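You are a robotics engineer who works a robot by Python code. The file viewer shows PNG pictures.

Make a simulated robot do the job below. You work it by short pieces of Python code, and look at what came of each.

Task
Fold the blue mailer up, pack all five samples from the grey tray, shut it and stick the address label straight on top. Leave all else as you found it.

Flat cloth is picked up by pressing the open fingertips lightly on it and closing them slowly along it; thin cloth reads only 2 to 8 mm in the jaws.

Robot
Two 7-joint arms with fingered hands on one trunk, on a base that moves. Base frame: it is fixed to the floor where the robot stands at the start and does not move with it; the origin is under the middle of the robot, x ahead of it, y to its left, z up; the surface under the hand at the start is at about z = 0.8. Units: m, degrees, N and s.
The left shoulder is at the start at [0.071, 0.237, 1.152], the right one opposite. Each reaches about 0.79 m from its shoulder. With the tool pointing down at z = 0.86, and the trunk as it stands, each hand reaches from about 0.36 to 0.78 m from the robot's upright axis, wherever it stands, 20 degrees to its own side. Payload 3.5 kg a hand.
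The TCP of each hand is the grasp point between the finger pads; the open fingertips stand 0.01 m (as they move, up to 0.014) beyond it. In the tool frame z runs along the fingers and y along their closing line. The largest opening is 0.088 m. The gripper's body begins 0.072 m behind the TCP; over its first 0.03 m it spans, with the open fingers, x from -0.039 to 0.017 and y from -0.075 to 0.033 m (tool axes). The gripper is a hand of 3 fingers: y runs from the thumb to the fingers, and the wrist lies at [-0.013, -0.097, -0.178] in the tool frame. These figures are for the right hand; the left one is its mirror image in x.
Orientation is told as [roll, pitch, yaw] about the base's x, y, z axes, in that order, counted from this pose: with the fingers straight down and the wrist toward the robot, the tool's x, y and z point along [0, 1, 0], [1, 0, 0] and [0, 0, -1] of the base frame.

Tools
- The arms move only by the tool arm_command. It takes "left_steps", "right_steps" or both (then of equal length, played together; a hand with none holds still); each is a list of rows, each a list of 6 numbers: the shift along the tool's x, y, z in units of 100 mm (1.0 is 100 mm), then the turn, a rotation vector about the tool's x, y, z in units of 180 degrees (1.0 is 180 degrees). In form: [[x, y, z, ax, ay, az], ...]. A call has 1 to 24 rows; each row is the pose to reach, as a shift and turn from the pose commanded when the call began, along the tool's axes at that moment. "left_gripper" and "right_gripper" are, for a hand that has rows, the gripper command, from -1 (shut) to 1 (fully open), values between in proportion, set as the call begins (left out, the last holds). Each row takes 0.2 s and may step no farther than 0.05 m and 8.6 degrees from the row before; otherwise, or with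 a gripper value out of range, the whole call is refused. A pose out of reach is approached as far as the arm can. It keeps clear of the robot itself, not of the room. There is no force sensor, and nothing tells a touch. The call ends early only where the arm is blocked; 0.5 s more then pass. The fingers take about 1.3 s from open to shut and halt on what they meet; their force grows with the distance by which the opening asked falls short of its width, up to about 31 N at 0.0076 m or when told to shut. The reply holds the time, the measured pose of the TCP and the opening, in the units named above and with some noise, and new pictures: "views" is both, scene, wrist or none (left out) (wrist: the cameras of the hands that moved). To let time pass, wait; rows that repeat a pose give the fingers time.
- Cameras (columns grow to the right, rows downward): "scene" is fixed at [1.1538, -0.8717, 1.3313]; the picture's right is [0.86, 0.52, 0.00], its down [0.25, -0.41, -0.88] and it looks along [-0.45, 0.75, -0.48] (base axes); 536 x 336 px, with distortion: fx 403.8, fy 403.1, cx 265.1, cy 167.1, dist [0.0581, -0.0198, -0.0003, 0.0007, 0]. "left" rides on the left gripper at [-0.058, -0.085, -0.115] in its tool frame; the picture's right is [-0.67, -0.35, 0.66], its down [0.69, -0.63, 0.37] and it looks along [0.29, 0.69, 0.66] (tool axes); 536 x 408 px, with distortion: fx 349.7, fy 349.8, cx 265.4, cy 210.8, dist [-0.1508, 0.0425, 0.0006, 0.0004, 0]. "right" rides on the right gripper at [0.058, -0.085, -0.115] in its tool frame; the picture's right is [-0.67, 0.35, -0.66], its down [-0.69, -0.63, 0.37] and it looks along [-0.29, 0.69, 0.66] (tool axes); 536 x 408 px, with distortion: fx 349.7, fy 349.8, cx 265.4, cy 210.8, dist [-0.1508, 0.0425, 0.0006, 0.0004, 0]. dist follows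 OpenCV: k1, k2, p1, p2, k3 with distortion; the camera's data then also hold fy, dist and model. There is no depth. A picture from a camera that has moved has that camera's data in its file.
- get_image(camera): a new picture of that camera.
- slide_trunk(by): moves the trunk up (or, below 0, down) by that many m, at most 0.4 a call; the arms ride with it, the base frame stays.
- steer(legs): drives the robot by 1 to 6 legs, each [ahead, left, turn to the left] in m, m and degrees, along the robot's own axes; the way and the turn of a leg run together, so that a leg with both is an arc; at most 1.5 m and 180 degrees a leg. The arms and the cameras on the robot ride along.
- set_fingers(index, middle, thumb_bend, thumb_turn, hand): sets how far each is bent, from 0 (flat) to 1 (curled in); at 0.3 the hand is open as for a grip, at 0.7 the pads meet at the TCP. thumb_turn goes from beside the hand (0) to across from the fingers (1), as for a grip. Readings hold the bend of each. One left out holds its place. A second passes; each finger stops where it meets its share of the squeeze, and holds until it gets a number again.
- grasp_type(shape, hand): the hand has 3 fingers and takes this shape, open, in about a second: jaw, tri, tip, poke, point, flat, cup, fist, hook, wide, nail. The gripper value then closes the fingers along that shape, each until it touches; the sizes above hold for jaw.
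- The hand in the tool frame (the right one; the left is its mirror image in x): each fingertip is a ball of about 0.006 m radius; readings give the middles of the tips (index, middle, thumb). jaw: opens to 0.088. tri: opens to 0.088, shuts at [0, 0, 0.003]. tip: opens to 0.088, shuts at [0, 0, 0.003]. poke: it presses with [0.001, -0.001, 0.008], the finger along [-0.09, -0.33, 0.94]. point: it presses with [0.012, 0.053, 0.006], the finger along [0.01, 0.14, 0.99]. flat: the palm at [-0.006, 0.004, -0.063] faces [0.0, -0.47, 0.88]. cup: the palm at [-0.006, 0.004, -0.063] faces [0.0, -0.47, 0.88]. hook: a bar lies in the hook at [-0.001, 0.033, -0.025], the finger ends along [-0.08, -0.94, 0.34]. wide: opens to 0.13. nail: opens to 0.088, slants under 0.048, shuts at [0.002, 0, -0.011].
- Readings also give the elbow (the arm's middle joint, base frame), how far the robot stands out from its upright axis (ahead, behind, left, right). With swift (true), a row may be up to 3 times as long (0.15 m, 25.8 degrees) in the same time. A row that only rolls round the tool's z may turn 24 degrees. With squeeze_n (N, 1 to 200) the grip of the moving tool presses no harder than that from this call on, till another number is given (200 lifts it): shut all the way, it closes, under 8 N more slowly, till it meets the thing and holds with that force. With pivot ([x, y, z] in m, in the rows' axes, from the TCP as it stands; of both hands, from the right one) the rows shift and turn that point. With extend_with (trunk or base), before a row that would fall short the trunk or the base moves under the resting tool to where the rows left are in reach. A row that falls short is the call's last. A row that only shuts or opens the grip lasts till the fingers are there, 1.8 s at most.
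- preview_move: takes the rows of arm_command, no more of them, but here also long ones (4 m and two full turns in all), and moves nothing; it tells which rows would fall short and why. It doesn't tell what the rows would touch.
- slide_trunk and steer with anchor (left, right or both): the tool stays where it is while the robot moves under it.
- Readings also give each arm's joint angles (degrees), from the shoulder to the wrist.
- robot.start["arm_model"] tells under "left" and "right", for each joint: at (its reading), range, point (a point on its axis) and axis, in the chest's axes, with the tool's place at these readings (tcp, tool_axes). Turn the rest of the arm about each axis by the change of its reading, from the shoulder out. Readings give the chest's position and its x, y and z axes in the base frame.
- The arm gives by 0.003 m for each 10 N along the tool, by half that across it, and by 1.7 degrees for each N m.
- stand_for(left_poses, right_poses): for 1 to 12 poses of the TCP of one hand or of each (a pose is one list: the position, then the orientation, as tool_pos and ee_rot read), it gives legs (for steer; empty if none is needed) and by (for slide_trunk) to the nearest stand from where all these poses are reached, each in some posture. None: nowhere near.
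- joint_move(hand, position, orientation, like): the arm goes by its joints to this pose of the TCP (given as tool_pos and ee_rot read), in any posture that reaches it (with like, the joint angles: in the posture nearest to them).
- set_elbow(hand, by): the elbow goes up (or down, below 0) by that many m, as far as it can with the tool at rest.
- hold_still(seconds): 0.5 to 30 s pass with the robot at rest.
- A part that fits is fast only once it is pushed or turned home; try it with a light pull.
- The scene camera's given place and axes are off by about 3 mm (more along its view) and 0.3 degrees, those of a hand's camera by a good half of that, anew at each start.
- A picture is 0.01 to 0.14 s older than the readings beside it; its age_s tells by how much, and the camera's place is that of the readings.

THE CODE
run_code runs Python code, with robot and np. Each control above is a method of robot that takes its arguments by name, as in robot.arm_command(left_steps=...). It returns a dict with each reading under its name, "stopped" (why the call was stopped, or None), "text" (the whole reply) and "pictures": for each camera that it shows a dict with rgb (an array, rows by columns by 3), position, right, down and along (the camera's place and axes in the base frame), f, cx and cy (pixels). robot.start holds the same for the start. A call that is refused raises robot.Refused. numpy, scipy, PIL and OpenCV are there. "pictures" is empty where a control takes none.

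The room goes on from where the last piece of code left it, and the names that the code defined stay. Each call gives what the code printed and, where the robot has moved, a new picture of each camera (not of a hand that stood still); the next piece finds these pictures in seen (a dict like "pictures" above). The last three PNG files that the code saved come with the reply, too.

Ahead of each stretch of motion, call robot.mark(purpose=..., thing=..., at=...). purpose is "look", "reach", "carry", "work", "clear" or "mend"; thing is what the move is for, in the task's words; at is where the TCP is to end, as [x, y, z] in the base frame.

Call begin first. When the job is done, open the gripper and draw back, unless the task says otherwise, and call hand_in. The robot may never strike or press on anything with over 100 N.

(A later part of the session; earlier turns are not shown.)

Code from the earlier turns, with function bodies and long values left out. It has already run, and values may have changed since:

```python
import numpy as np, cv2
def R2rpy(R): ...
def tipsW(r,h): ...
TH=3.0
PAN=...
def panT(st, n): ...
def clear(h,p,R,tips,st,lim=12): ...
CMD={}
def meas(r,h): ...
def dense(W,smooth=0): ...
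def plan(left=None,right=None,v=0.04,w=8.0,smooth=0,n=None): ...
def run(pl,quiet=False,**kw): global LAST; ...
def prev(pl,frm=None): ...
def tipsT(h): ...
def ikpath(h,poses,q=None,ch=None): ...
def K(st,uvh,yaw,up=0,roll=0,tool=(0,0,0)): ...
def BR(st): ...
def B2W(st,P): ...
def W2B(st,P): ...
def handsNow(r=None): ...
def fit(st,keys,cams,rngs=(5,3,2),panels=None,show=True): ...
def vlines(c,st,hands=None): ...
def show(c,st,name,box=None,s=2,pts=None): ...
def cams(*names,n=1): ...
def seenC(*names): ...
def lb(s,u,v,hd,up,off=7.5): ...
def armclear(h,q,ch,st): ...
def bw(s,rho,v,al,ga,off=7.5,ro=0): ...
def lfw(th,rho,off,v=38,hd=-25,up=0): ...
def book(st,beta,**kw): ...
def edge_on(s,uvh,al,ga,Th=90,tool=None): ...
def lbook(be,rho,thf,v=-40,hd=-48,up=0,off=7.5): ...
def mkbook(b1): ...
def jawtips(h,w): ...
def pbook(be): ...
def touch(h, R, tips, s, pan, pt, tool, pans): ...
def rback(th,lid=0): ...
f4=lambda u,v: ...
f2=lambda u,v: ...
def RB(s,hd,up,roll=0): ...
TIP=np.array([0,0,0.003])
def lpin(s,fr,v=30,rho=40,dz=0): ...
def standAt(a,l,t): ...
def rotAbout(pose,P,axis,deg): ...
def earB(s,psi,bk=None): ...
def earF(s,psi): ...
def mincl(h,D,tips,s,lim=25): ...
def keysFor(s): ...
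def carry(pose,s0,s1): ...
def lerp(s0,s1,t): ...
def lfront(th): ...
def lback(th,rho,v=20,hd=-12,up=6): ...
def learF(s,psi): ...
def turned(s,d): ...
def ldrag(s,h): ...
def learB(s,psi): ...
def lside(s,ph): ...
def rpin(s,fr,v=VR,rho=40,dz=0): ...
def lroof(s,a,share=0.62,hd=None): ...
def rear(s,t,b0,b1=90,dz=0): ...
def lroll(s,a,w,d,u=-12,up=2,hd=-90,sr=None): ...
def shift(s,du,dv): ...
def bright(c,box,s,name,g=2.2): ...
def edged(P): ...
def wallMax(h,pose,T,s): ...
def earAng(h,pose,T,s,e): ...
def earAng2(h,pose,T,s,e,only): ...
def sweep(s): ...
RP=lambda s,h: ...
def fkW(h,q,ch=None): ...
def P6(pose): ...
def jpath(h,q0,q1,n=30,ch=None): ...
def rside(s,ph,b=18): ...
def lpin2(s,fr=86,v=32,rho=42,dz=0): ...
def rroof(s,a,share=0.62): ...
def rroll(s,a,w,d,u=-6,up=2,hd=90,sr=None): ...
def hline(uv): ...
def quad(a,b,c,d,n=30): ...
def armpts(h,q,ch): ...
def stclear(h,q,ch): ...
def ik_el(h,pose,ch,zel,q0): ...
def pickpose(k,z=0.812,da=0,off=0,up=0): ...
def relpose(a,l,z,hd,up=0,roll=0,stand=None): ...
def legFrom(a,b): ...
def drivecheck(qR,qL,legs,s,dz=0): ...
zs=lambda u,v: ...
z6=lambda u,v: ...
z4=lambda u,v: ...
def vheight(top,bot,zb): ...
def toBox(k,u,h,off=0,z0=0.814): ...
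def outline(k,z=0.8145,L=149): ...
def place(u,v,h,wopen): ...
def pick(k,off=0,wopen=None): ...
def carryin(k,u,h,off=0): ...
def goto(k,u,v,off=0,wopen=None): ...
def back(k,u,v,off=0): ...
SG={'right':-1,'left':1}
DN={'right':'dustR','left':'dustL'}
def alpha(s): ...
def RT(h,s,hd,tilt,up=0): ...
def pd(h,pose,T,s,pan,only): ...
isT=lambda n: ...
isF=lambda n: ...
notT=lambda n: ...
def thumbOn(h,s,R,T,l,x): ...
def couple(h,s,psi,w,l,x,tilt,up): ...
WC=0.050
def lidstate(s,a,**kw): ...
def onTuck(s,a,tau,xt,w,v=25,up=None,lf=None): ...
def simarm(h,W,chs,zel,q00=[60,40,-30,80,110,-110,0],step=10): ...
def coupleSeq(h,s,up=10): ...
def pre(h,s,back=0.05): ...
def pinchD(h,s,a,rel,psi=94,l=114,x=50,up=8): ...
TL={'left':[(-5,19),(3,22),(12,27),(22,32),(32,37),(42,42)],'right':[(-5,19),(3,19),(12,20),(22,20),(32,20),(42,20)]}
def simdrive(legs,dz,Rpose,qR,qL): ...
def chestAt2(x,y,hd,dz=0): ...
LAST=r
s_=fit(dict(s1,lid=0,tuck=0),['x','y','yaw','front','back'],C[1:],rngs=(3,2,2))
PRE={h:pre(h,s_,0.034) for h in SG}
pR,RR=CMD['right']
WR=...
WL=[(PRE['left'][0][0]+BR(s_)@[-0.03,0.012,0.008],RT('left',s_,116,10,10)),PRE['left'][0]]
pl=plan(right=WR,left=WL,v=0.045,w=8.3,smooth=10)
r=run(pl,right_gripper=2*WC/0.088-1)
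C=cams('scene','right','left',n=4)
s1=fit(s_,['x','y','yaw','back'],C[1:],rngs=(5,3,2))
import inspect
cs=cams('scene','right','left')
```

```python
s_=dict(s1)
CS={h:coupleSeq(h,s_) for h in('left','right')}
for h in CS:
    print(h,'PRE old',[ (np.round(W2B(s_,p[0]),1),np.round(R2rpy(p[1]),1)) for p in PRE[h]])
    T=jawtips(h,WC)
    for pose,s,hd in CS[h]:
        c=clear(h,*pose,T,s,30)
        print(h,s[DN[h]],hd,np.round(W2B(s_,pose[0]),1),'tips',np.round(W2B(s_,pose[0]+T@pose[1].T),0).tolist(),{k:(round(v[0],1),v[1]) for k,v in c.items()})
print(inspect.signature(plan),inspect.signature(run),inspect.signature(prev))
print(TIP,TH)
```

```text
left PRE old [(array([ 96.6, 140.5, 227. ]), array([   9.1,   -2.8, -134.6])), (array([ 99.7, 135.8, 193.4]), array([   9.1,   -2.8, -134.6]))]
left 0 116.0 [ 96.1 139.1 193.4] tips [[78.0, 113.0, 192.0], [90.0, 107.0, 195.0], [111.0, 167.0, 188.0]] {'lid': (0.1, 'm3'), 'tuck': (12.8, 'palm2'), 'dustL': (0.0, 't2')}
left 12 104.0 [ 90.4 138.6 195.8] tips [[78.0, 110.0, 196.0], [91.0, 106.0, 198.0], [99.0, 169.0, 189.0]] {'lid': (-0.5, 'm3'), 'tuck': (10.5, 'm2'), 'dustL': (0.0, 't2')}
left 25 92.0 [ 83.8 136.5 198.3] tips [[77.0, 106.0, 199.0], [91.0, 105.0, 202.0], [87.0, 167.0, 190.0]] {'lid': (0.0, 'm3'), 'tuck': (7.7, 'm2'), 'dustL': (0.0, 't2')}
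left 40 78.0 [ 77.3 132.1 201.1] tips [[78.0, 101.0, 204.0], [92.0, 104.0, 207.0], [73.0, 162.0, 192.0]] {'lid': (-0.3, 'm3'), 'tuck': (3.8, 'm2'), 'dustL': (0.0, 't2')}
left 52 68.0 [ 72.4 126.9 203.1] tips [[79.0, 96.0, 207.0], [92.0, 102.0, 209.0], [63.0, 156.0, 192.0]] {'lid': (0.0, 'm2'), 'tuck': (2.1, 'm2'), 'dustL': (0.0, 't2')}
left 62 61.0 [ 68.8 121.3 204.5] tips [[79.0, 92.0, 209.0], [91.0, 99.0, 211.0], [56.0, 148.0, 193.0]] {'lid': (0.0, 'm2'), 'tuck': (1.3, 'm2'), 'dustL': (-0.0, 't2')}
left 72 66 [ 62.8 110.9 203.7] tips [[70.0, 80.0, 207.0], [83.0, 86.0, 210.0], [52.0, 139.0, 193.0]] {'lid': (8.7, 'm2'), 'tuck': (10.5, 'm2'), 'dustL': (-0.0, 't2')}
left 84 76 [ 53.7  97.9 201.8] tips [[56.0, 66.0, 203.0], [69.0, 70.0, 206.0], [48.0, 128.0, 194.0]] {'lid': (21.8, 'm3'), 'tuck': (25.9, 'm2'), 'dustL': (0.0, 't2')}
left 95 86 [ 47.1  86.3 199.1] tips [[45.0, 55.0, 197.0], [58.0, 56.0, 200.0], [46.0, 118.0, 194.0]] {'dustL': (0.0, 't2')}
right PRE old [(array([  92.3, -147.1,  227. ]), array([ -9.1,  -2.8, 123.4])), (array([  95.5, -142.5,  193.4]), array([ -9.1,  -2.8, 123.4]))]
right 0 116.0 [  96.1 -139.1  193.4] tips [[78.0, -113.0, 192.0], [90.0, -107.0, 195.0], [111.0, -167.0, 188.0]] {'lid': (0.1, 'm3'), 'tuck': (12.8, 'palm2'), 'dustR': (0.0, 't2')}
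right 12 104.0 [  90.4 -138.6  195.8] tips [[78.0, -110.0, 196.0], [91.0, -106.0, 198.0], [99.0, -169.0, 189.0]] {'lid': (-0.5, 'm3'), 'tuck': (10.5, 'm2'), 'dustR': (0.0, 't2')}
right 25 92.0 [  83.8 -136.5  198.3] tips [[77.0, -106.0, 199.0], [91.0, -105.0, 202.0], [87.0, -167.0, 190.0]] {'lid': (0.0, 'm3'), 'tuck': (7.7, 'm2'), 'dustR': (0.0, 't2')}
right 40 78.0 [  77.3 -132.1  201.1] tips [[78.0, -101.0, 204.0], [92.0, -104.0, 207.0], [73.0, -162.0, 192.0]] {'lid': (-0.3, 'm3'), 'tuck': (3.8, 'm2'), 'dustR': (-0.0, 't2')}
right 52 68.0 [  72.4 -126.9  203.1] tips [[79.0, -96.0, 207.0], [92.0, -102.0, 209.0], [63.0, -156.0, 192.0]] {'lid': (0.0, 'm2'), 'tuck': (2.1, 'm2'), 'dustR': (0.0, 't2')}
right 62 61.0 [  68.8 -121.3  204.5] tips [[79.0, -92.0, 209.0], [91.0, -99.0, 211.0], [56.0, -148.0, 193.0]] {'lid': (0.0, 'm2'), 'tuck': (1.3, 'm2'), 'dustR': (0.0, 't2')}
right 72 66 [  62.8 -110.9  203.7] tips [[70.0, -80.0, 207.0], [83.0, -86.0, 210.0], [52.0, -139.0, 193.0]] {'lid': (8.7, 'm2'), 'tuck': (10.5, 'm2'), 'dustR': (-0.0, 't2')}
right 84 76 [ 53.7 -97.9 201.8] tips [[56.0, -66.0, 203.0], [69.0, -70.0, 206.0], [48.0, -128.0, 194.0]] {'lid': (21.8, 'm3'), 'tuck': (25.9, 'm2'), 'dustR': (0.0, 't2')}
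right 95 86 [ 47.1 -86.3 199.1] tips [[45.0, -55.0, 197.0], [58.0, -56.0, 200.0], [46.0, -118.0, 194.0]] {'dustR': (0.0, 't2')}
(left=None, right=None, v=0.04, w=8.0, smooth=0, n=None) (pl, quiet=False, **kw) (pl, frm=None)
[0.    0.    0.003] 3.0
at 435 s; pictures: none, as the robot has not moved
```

```python
def preD(h,s):
    p,R=CS[h][0][0]
    n=BR(s)@np.array([1,0,0.]); out=BR(s)@np.array([0,SG[h],0.])
    return (p+0.002*n+np.array([0,0,0.0]),R)
SEQ={}
for h in('left','right'):
    SEQ[h]=[preD(h,s_)]+[c[0] for c in CS[h]]+[pinchD(h,s_,a,rel) for a,rel in TL[h]]
pl=plan(left=SEQ['left'][:10],right=SEQ['right'][:10],v=0.03,w=7)
print({k:len(v) for k,v in pl.items()} if isinstance(pl,dict) else type(pl))
print(prev(pl))
for h in SEQ:
    D=dense([CMD[h]]+SEQ[h]) if False else SEQ[h]
    res=ikpath(h,D)
    print(h)
    for r_ in res: print(r_ if not isinstance(r_,tuple) else [np.round(x,3) if np.size(x)==1 else np.round(x) for x in r_])
print(LAST.keys())
```

```text
{'left': 15, 'right': 15}
every row is in reach
left fingertips at the last pose, as now bent (base frame): [[0.567, -0.31, 1.0], [0.581, -0.31, 1.003], [0.573, -0.248, 0.998]]
right fingertips at the last pose, as now bent (base frame): [[0.559, -0.418, 1.0], [0.572, -0.42, 1.004], [0.555, -0.481, 0.997]]
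left
[array([ 51.,  49., -50.,  71., 137., -88., -70.]), np.float64(0.0)]
[array([ 51.,  49., -50.,  72., 137., -88., -69.]), np.float64(0.0)]
[array([ 47.,  55., -50.,  81., 132., -73., -64.]), np.float64(0.0)]
[array([ 44.,  60., -52.,  90., 125., -57., -57.]), np.float64(0.0)]
[array([ 44.,  65., -58., 100., 110., -37., -42.]), np.float64(0.0)]
[array([ 46.,  68., -64., 107.,  87., -26., -16.]), np.float64(0.0)]
[array([ 42.,  67., -60., 111.,  66., -28.,   8.]), np.float64(0.0)]
[array([ 45.,  67., -63., 111.,  68., -29.,   4.]), np.float64(0.0)]
[array([ 54.,  66., -72., 109.,  82., -30., -11.]), np.float64(0.0)]
[array([ 60.,  64., -76., 107.,  94., -35., -24.]), np.float64(0.0)]
[array([ 54.,  67., -71., 105., 113., -35., -49.]), np.float64(0.0)]
[array([ 52.,  71., -77., 116.,  78., -21., -31.]), np.float64(0.0)]
[array([ 31.,  68., -60., 122.,  40., -24., -14.]), np.float64(0.0)]
[array([ 11.,  60., -48., 124.,  13., -23., -16.]), np.float64(0.0)]
[array([ -5.,  48., -39., 119., -11., -10., -26.]), np.float64(0.0)]
[array([-16.,  32., -28., 109., -33.,  13., -42.]), np.float64(0.0)]
right
[array([ 69.,  25., -62.,  42., 145., -95., -79.]), np.float64(0.0)]
[array([ 68.,  25., -61.,  43., 144., -95., -79.]), np.float64(0.0)]
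[array([ 64.,  34., -64.,  59., 140., -78., -72.]), np.float64(0.0)]
[array([ 63.,  40., -68.,  71., 135., -60., -66.]), np.float64(0.0)]
[array([ 65.,  47., -76.,  84., 126., -38., -55.]), np.float64(0.0)]
[array([ 72.,  50., -89.,  91., 116., -19., -42.]), np.float64(0.0)]
[array([  91.,   46., -118.,   96.,  108.,    8.,  -27.]), np.float64(0.0)]
[array([  91.,   45., -117.,   96.,  106.,    5.,  -28.]), np.float64(0.0)]
[array([ 80.,  47., -98.,  94., 111., -18., -38.]), np.float64(0.0)]
[array([ 78.,  43., -93.,  91., 117., -30., -44.]), np.float64(0.0)]
[array([ 69.,  47., -82.,  88., 127., -39., -60.]), np.float64(0.0)]
[array([ 72.,  51., -92., 100., 113., -21., -59.]), np.float64(0.0)]
[array([  90.,   47., -122.,  107.,  112.,   15.,  -73.]), np.float64(0.0)]
[array([  88.,   46., -127.,  112.,  118.,   33.,  -98.]), np.float64(0.0)]
[array([  80.,   45., -126.,  113.,  114.,   45., -115.]), np.float64(0.0)]
[array([  70.,   44., -124.,  111.,  104.,   55., -127.]), np.float64(0.0)]
dict_keys(['stopped', 'text', 'time', 'left_tool_pos', 'left_ee_rot', 'left_grip_width', 'left_shape', 'left_bend', 'left_fingertips', 'left_joint angles', 'left_elbow', 'right_tool_pos', 'right_ee_rot', 'right_grip_width', 'right_shape', 'right_bend', 'right_fingertips', 'right_joint angles', 'right_elbow', "left joints allow a turn about the tool's z of", "right joints allow a turn about the tool's z of", 'trunk travel left (down, up)', 'robot x, y, heading', 'stands out', 'chest position', 'chest axes', 'pictures'])
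at 435 s; pictures: scene
```

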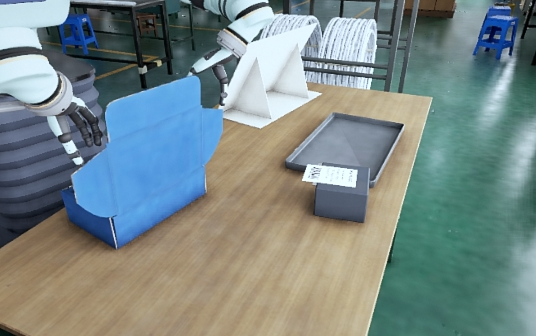

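```python
robot.mark(purpose='work',thing='dust flaps of the mailer lid',at=list(CS['right'][4][0][0]))
pl=plan(left=SEQ['left'][:6],right=SEQ['right'][:6],v=0.018,w=6.5)
print(len(pl['left']))
r=run(pl)
cs=cams('scene','right','left')
sx=dict(s_,dustL=52,dustR=52)
for i,c in enumerate(cs): show(c,sx,'v%d.png'%i,(20,40,300,280) if i==0 else None,3 if i==0 else 2)
```

```text
11
  > left joints allow a turn about the tool's z of: [230.0, -130.0]
  > right joints allow a turn about the tool's z of: [130.0, -220.0]
left t 438.7 [ 0.6012 -0.2394  1.0062] [ 11.2 -13.9 -75.3] err mm [-0.4 -1.   1.3] deg 0.4 w 0.0499 q [ 34  62 -46 107  87 -39 -17]
right t 438.7 [ 0.5793 -0.4925  1.0063] [-11.1 -14.1  65.8] err mm [-1.4 -1.1  1.4] deg 0.2 w 0.0521 q [ 52  46 -60  92  97 -42 -28]
at 439 s; pictures: scene, right, left, v0.png, v1.png, v2.png
```

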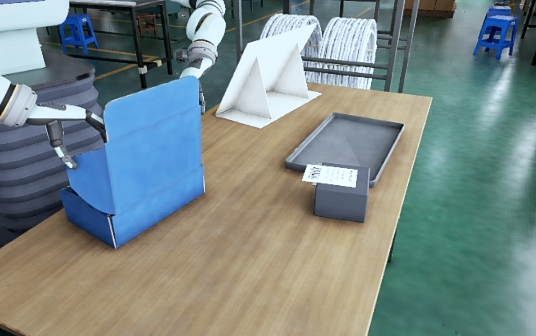

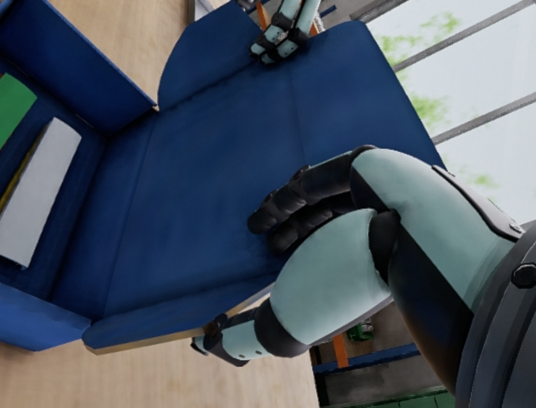

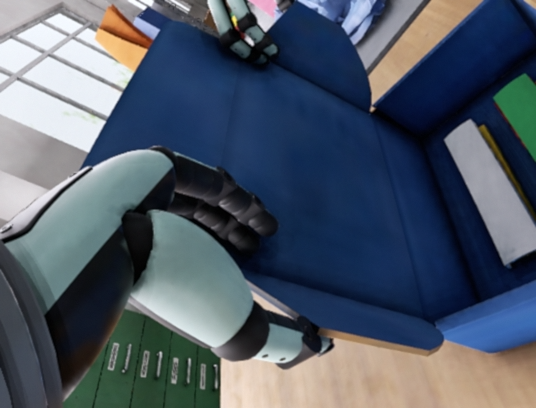

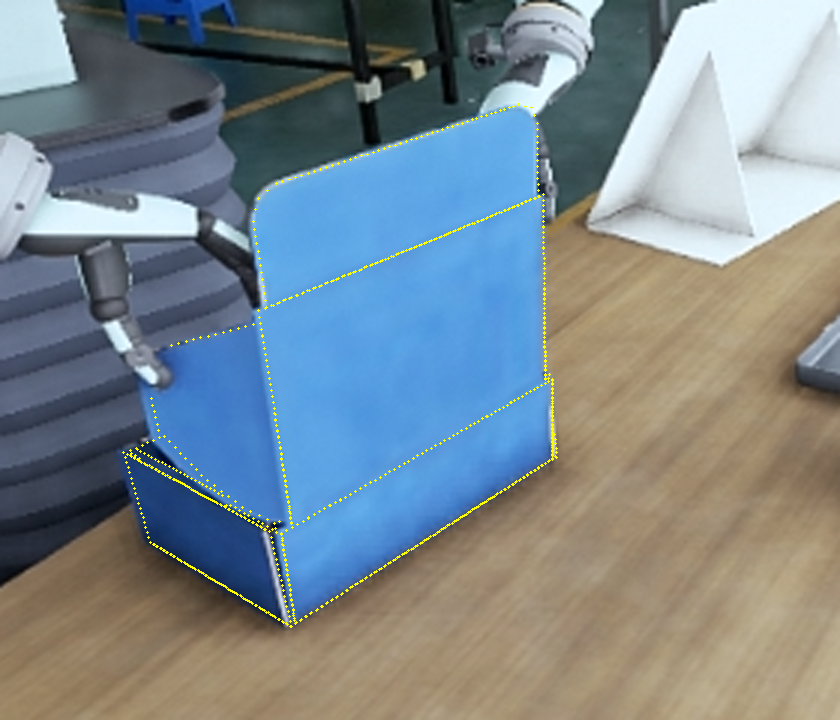

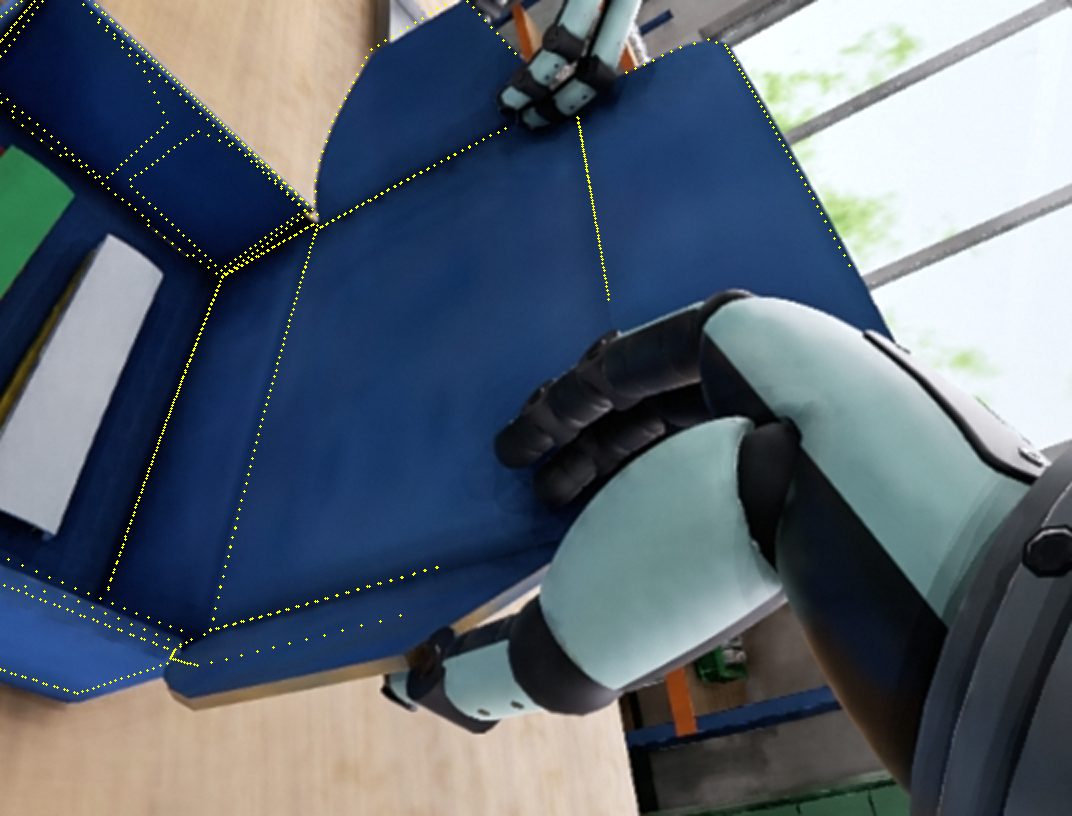

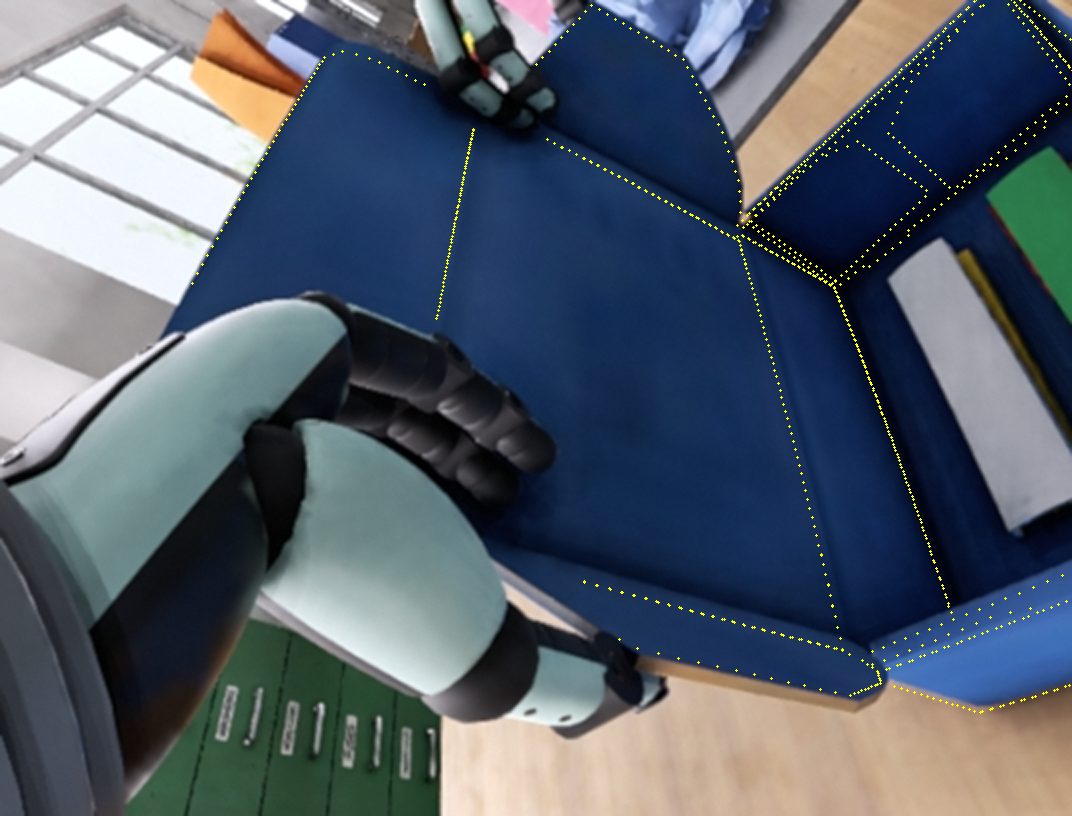

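```python
sx=dict(s_,dustL=51,dustR=48)
s2=fit(sx,['x','y','yaw','back','lid','dustL','dustR'],cs,(6,4,2))
print({k:round(v,4) for k,v in (s2[0] if isinstance(s2,tuple) else s2).items()})
```

```text
{'x': (0.5169, 0.5), 'y': (-0.3616, 0.5), 'yaw': (-5.3, 0.1), 'back': (84.3, 0.6), 'lid': (0.6, 0.8), 'dustL': (48.4, 0.6), 'dustR': (47.7, 0.6)} n 300 med 0.55
{'x': 0.5169, 'y': -0.3616, 'yaw': -5.2542, 'front': 91.4145, 'back': 84.2882, 'pitch': 0.0, 'z': 0.0, 'lid': 0.6196, 'tuck': 0.0, 'roll': 0.0, 'eBR': 90.0, 'eFR': 90.0, 'eFL': 90.0, 'eBL': 90.0, 'outL': 90.0, 'strL': 88.0, 'inL': 92.0, 'outR': 90.0, 'strR': 88.0, 'inR': 92.0, 'dustL': 48.3772, 'dustR': 47.6659}
at 439 s; pictures: none, as the robot has not moved
```

```python
s_=dict(s2,dustL=0,dustR=0,lid=0.3)
CS={h:coupleSeq(h,s_) for h in('left','right')}
print(alpha(s_))
PD={h:pinchD(h,s_,-5,19) for h in CS}
for h in CS: print(h,np.round(W2B(s_,PD[h][0]),1),np.round(R2rpy(PD[h][1]),1))
gv=lambda w:2*w/0.088-1
robot.mark(purpose='work',thing='dust flaps of the mailer lid',at=list(PD['right'][0]))
pl=plan(left=[c[0] for c in CS['left'][5:7]],right=[c[0] for c in CS['right'][5:7]],v=0.012,w=6.5)
print(len(pl['left']))
r=run(pl)
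pl=plan(left=[PD['left']],right=[PD['right']],v=0.02,w=8.3)
print(len(pl['left']))
r=run(pl,left_gripper=gv(0.014),right_gripper=gv(0.014))
cs=cams('scene','right','left')
sx=dict(s_,dustL=86,dustR=86)
s2=fit(sx,['x','y','yaw','back','lid','dustL','dustR'],cs,(8,5,2))
for i,c in enumerate(cs): show(c,s2,'v%d.png'%i,(20,40,300,280) if i==0 else None,3 if i==0 else 2)
```

```text
-5.411835311370254
left [ 45.2 110.9 196.5] [ 14.1  -7.8 -97.2]
right [  45.2 -110.9  196.5] [-14.1  -7.8  86.7]
4
  > left joints allow a turn about the tool's z of: [240.0, -120.0]
  > right joints allow a turn about the tool's z of: [120.0, -230.0]
left t 440.1 [ 0.5887 -0.2583  1.0064] [ 12.7 -13.1 -73.6] err mm [-0.8 -1.3  1. ] deg 0.2 w 0.0509 q [ 34  60 -46 111  73 -42  -3]
right t 440.1 [ 0.569  -0.479   1.0068] [-12.8 -13.2  63.3] err mm [-0.2 -1.2  1.4] deg 0.2 w 0.0512 q [ 52  46 -62  98  82 -40 -13]
4
  > left joints allow a turn about the tool's z of: [220.0, -150.0]
  > right joints allow a turn about the tool's z of: [150.0, -210.0]
left t 441.6 [ 0.5725 -0.2568  1.0005] [ 14.2  -8.1 -97.5] err mm [ 0.5 -1.5  2.2] deg 0.5 w 0.0146 q [ 40  61 -51 105 106 -50 -41]
right t 441.6 [ 0.5503 -0.4768  0.9998] [-14.3  -8.1  87.2] err mm [-1.4 -0.6  1.5] deg 0.6 w 0.0142 q [ 55  44 -61  90 113 -54 -49]
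{'x': (0.5119, 0.3), 'y': (-0.358, 0.3), 'yaw': (-6.9, 0.1), 'back': (88.0, 0.6), 'lid': (-2.0, 0.9), 'dustL': (78.7, 1.6), 'dustR': (86.4, 0.9)} n 310 med 0.74
at 443 s; pictures: scene, right, left, v0.png, v1.png, v2.png
```

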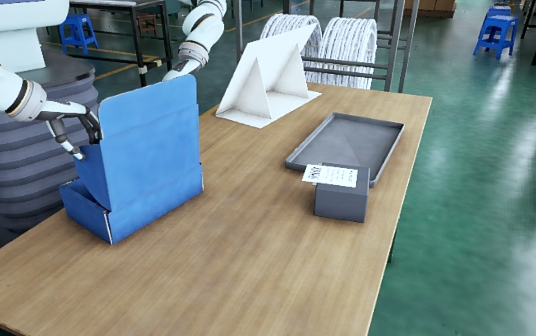

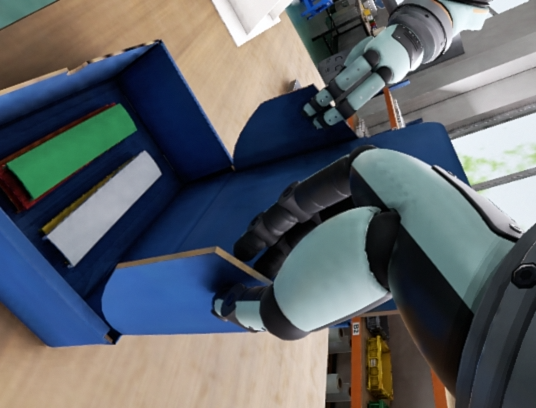

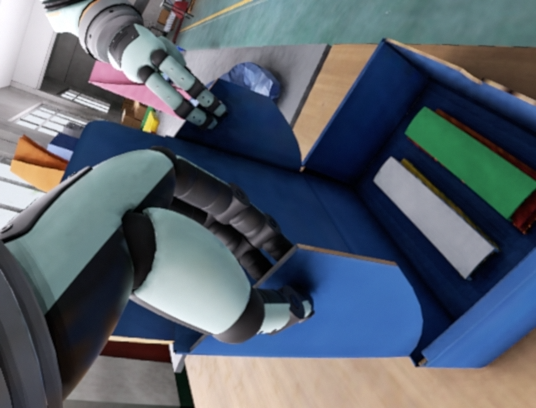

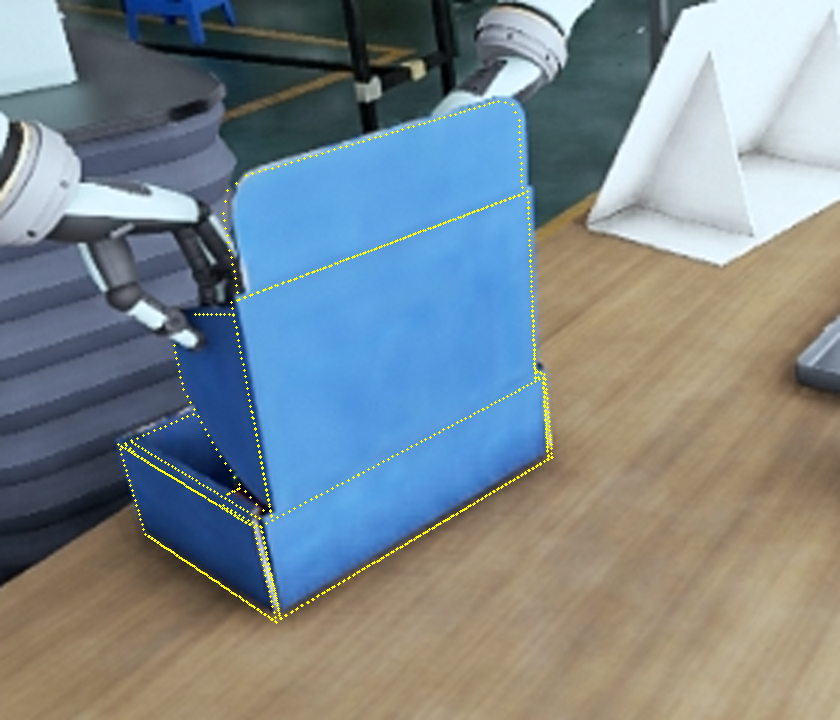

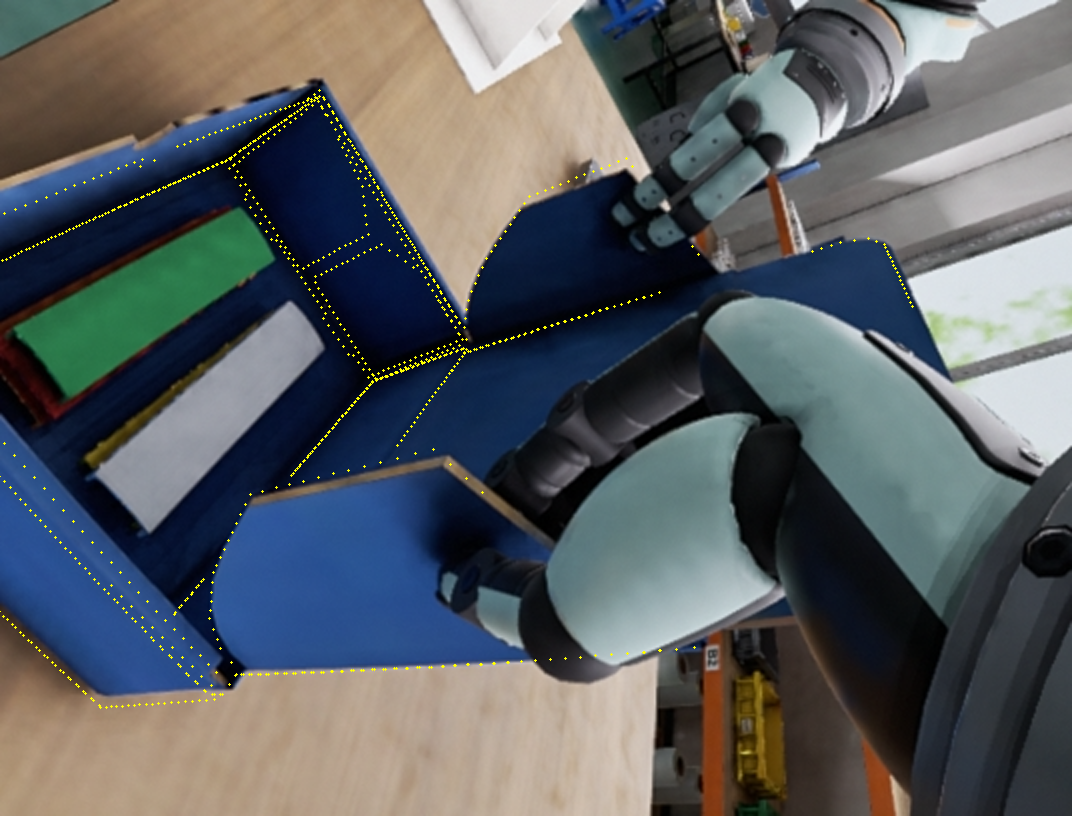

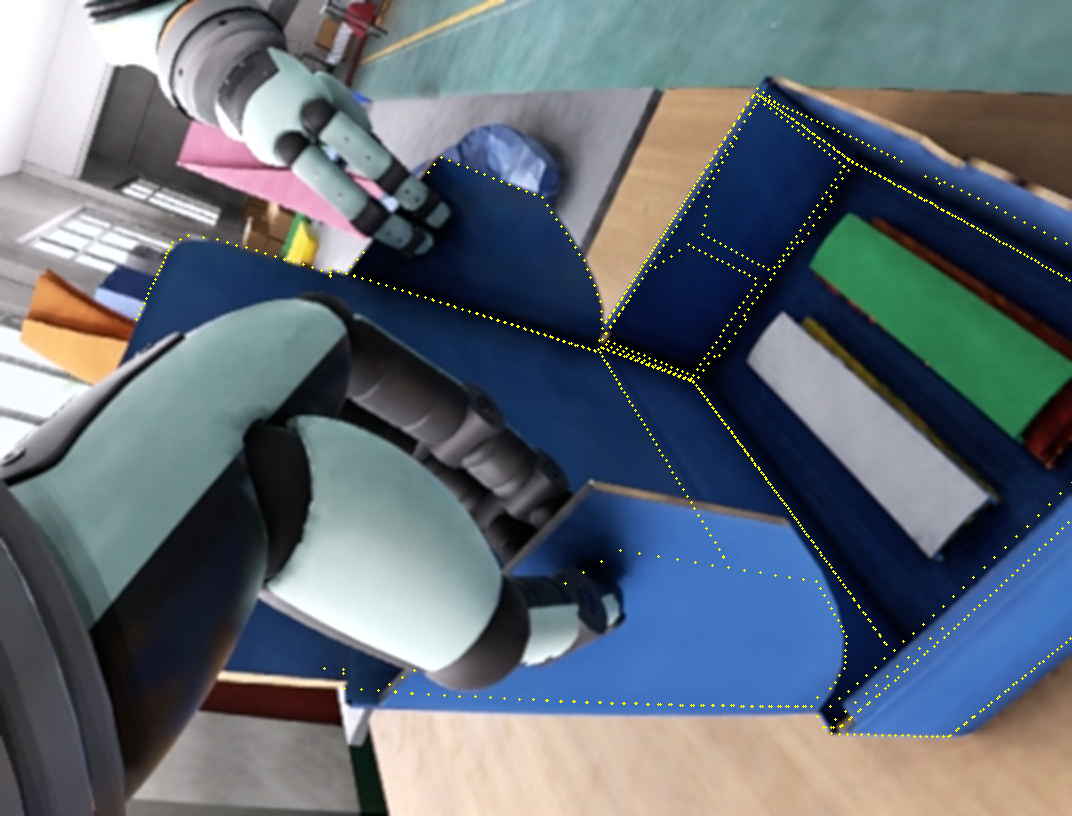

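```python
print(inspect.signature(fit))
for p0 in (-3,0,3):
    sx=dict(s2,dustL=90,dustR=88,pitch=p0,z=0.002)
    s3=fit(sx,['x','y','yaw','z','pitch','roll','back','lid','dustL','dustR'],cs,(12,8,5,3,2))
    if p0==-3: sa=s3
    if p0==3: sb=s3
print(BR(dict(s2,yaw=0,pitch=5)))
for i,c in enumerate(cs): show(c,s3,'v%d.png'%i,(20,40,300,280) if i==0 else None,3 if i==0 else 2)
```

```text
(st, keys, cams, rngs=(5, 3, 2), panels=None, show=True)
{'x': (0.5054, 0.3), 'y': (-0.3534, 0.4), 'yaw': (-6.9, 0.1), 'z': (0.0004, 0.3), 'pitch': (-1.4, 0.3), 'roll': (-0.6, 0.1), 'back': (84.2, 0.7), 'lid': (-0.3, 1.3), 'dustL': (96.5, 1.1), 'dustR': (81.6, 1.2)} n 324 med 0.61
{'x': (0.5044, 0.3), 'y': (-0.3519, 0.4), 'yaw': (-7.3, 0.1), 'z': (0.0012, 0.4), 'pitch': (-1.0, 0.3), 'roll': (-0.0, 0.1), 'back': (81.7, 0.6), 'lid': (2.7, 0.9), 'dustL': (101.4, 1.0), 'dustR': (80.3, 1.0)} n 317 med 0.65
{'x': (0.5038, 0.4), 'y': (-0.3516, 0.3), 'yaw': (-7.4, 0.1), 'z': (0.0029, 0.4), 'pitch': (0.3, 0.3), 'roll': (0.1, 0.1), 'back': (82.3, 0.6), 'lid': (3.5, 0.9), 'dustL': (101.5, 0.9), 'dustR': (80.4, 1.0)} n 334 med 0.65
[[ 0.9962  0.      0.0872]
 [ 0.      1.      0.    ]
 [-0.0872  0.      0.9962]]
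at 443 s; pictures: v0.png, v1.png, v2.png
```

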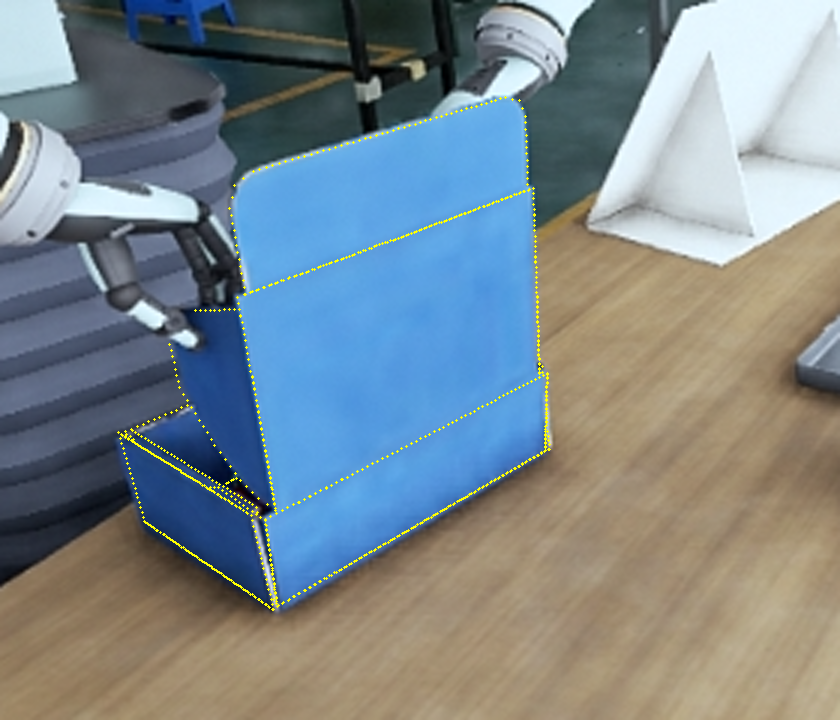

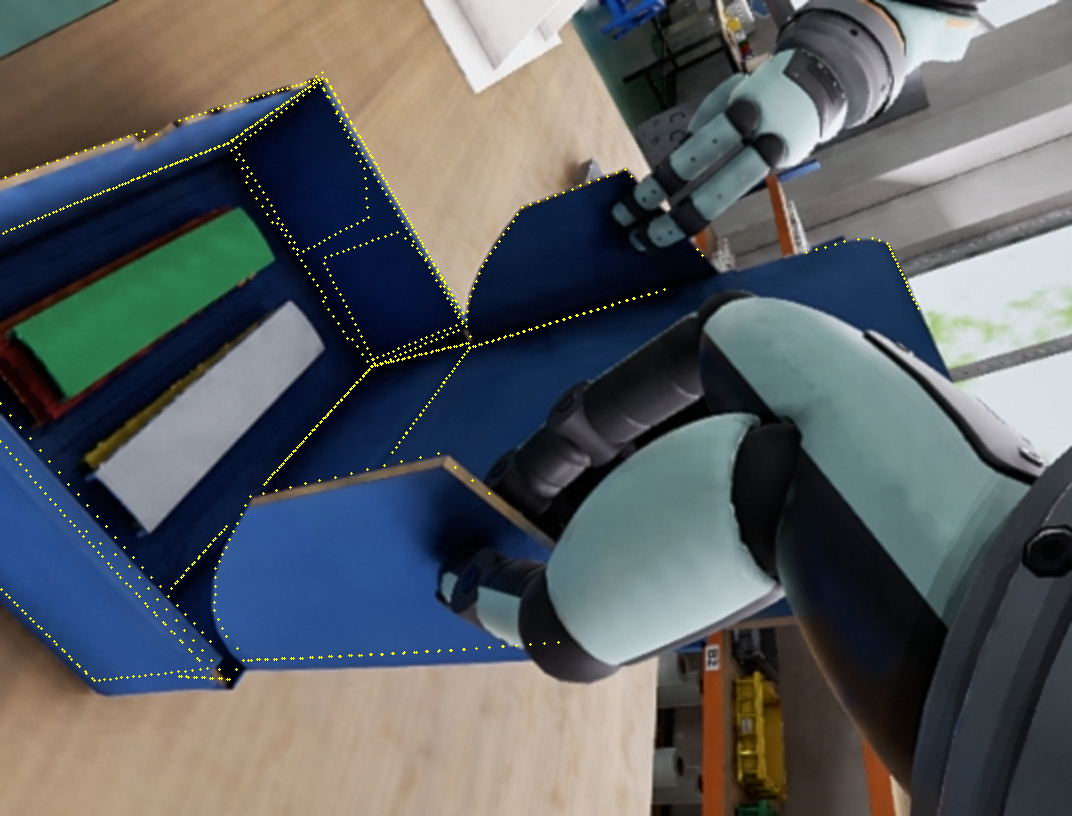

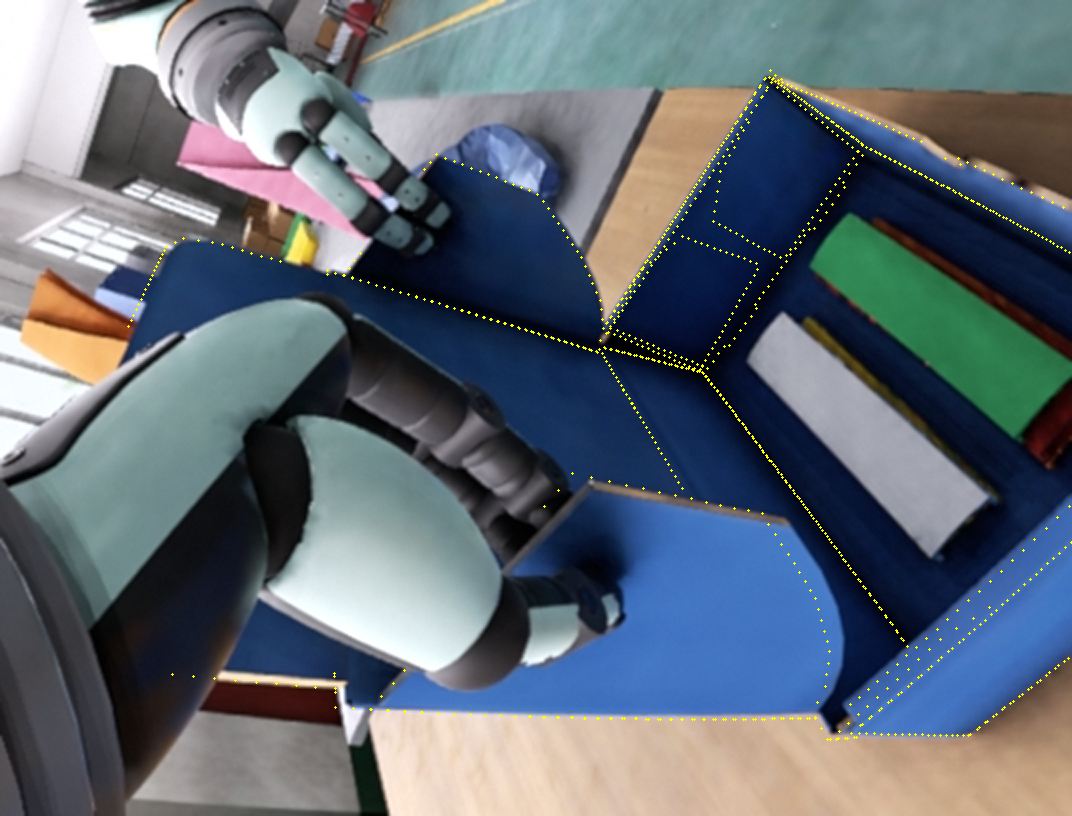

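```python
sx=dict(s3,pitch=0,roll=0,z=0,back=84,lid=1)
s4=fit(sx,['x','y','yaw','back','lid','dustL','dustR'],cs,(6,4,2,2))
s5=fit(s4,['x','y','yaw','back','lid','dustL','dustR'],cs[1:],(4,3,2))
s6=fit(s5,['x','y','yaw','pitch','z','back','lid','dustL','dustR'],cs[1:],(4,3,2))
def inPan(s,pan,P):
    Rp,t=panT(s,pan); return (W2B(s,P)-t)@Rp
for s in (s4,s5,s6):
    for h in('left','right'):
        F=inPan(s,DN[h],tipsW(h)); print(h,'l,x,n',np.round(np.c_[F[:,0]-155,np.abs(F[:,1])-114,F[:,2]],1).tolist())
for i,c in enumerate(cs): show(c,s5,'v%d.png'%i,(20,40,300,280) if i==0 else None,3 if i==0 else 2)
print(edged(B2W(s5,np.array([[-79,125,0],[-79,-125,0]]))))
```

```text
{'x': (0.5034, 0.2), 'y': (-0.3509, 0.3), 'yaw': (-7.3, 0.1), 'back': (80.9, 0.6), 'lid': (5.2, 0.9), 'dustL': (102.1, 0.9), 'dustR': (80.5, 0.9)} n 302 med 0.61
{'x': (0.5034, 0.2), 'y': (-0.3506, 0.3), 'yaw': (-7.4, 0.1), 'back': (81.2, 0.6), 'lid': (4.8, 0.9), 'dustL': (102.3, 0.9), 'dustR': (79.4, 0.8)} n 238 med 0.6
{'x': (0.5029, 0.4), 'y': (-0.3505, 0.4), 'yaw': (-7.4, 0.1), 'pitch': (0.8, 0.4), 'z': (0.002, 0.5), 'back': (81.7, 0.6), 'lid': (5.0, 1.1), 'dustL': (102.1, 0.9), 'dustR': (79.2, 0.8)} n 250 med 0.61
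Traceback (most recent call last):
  File "code209", line 9, in <module>
    F=inPan(s,DN[h],tipsW(h)); print(h,'l,x,n',np.round(np.c_[F[:,0]-155,np.abs(F[:,1])-114,F[:,2]],1).tolist())
                    ~~~~~^^^
TypeError: tipsW() missing 1 required positional argument: 'h'
at 443 s; pictures: none, as the robot has not moved
```

```python
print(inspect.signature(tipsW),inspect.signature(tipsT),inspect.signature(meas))
for s in (s4,s5,s6):
    for h in('left','right'):
        F=inPan(s,DN[h],np.array(tipsW(LAST,h))); print(h,'l,x,n',np.round(np.c_[F[:,0]-155,np.abs(F[:,1])-114,F[:,2]],1).tolist())
for i,c in enumerate(cs): show(c,s5,'v%d.png'%i,(20,40,300,280) if i==0 else None,3 if i==0 else 2)
print([edged(p) for p in B2W(s5,np.array([[-79,125,0],[-79,-125,0]]))])
```

```text
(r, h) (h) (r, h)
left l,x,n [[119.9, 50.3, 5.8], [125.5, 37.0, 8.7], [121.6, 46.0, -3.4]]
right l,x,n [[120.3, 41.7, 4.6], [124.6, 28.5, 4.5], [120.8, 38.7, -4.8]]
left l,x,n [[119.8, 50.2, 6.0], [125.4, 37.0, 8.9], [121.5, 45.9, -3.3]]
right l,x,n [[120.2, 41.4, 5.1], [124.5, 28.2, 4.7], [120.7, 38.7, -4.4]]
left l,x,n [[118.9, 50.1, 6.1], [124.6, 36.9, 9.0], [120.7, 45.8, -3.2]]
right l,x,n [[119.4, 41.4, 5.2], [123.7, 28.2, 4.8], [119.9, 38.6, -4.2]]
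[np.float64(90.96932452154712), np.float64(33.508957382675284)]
at 443 s; pictures: v0.png, v1.png, v2.png
```

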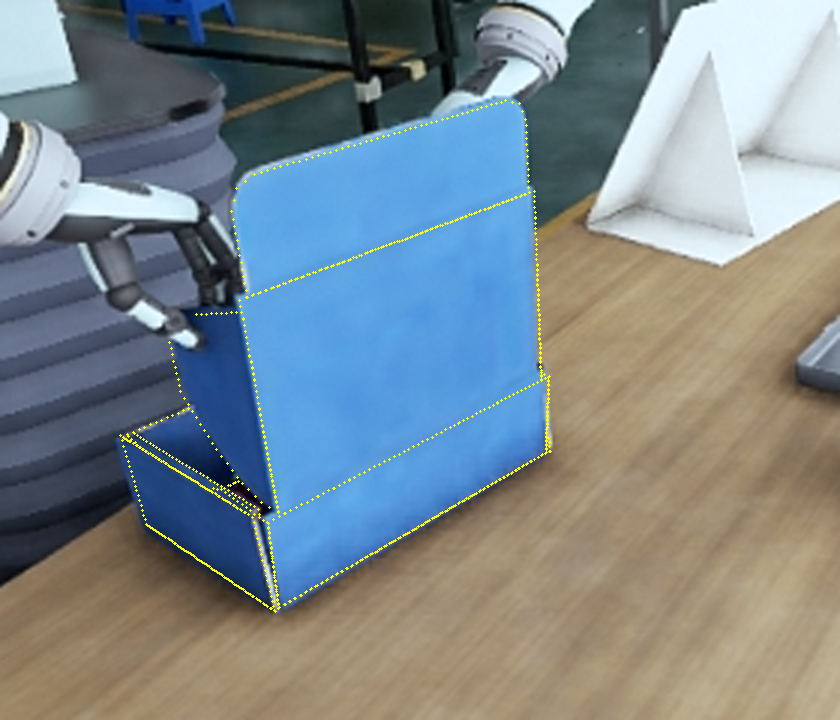

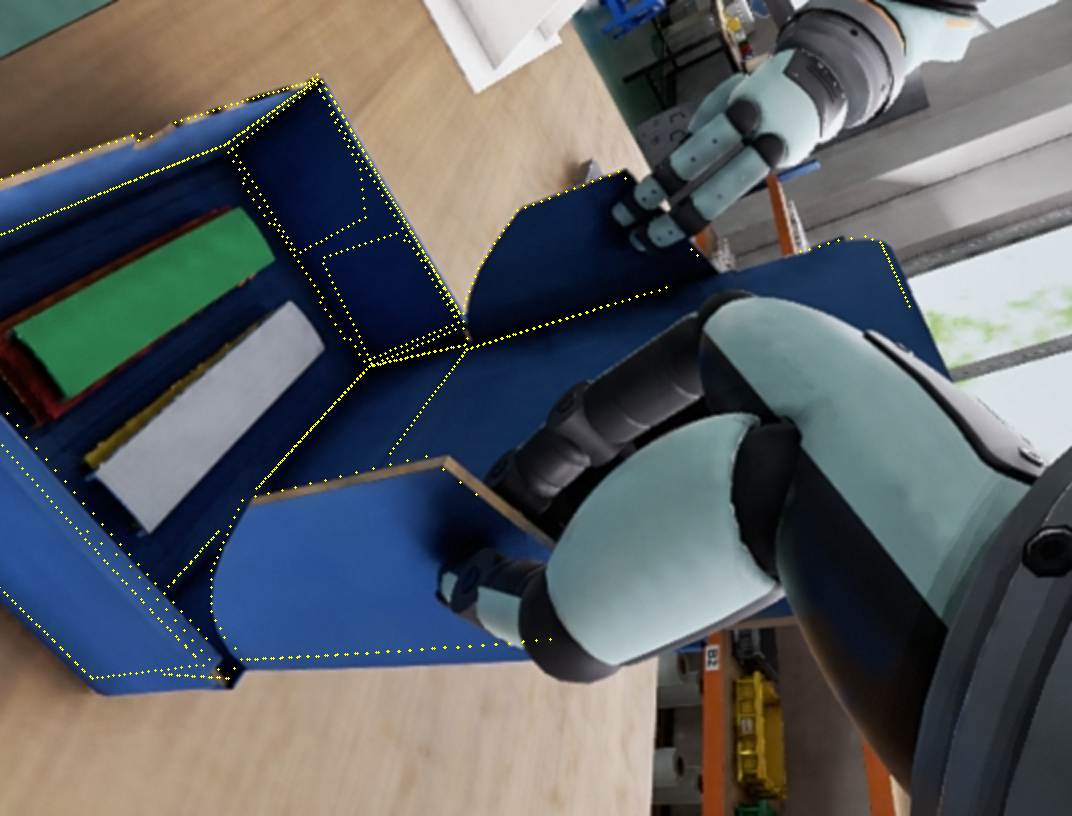

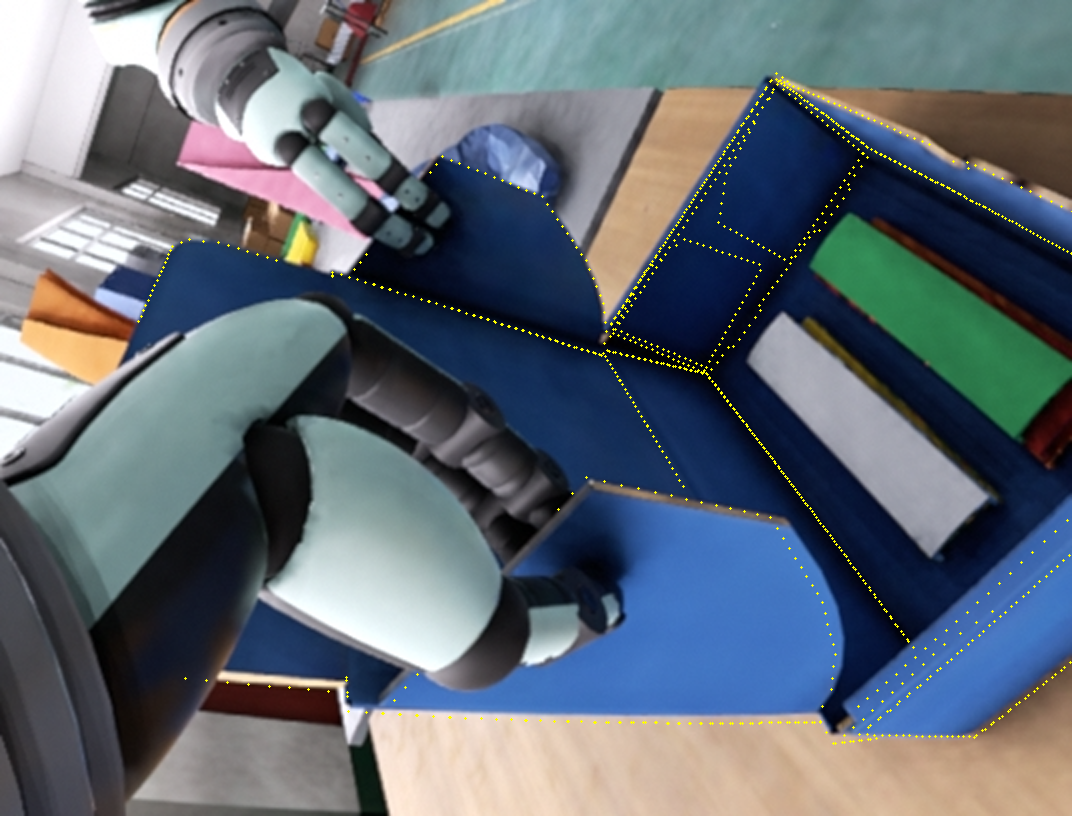

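```python
for h in('left','right'):
    print(h,LAST[h+'_grip_width'],LAST[h+'_bend'],LAST[h+'_fingertips'],LAST['time'])
    print(np.round(tipsT(h),4)); print(np.round(tipsW(LAST,h),4))
    print(r[h+'_grip_width'],r[h+'_bend'],r[h+'_fingertips'],r['time'])
rr=robot.get_image(camera='scene')
for h in('left','right'): print(h,rr[h+'_grip_width'],rr[h+'_bend'],rr[h+'_fingertips'],rr[h+'_tool_pos'],rr['time'])
```

```text
left 0.0146 [0.72, 0.72, 0.63, 1.0] [[-0.0052, 0.0042, 0.0001], [0.0094, 0.0049, -0.001], [-0.0022, -0.0054, -0.0022]] 441.6
[[-0.0052  0.0042  0.0001]
 [ 0.0094  0.0049 -0.001 ]
 [-0.0022 -0.0054 -0.0022]]
[[ 0.567  -0.2605  0.9997]
 [ 0.5807 -0.2623  1.0044]
 [ 0.5706 -0.2509  1.0013]]
0.0146 [0.72, 0.72, 0.63, 1.0] [[-0.0052, 0.0042, 0.0001], [0.0094, 0.0049, -0.001], [-0.0022, -0.0054, -0.0022]] 441.6
right 0.0142 [0.72, 0.71, 0.63, 1.0] [[0.0048, 0.0029, -0.0007], [-0.009, 0.0044, -0.0005], [0.0008, -0.0061, -0.0012]] 441.6
[[ 0.0048  0.0029 -0.0007]
 [-0.009   0.0044 -0.0005]
 [ 0.0008 -0.0061 -0.0012]]
[[ 0.5456 -0.4736  0.9997]
 [ 0.5591 -0.4733  1.0031]
 [ 0.5489 -0.4829  0.9999]]
0.0142 [0.72, 0.71, 0.63, 1.0] [[0.0048, 0.0029, -0.0007], [-0.009, 0.0044, -0.0005], [0.0008, -0.0061, -0.0012]] 441.6
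Traceback (most recent call last):
  File "code211", line 6, in <module>
    for h in('left','right'): print(h,rr[h+'_grip_width'],rr[h+'_bend'],rr[h+'_fingertips'],rr[h+'_tool_pos'],rr['time'])
                                      ~~^^^^^^^^^^^^^^^^^
KeyError: 'left_grip_width'
at 443 s; pictures: none, as the robot has not moved
```

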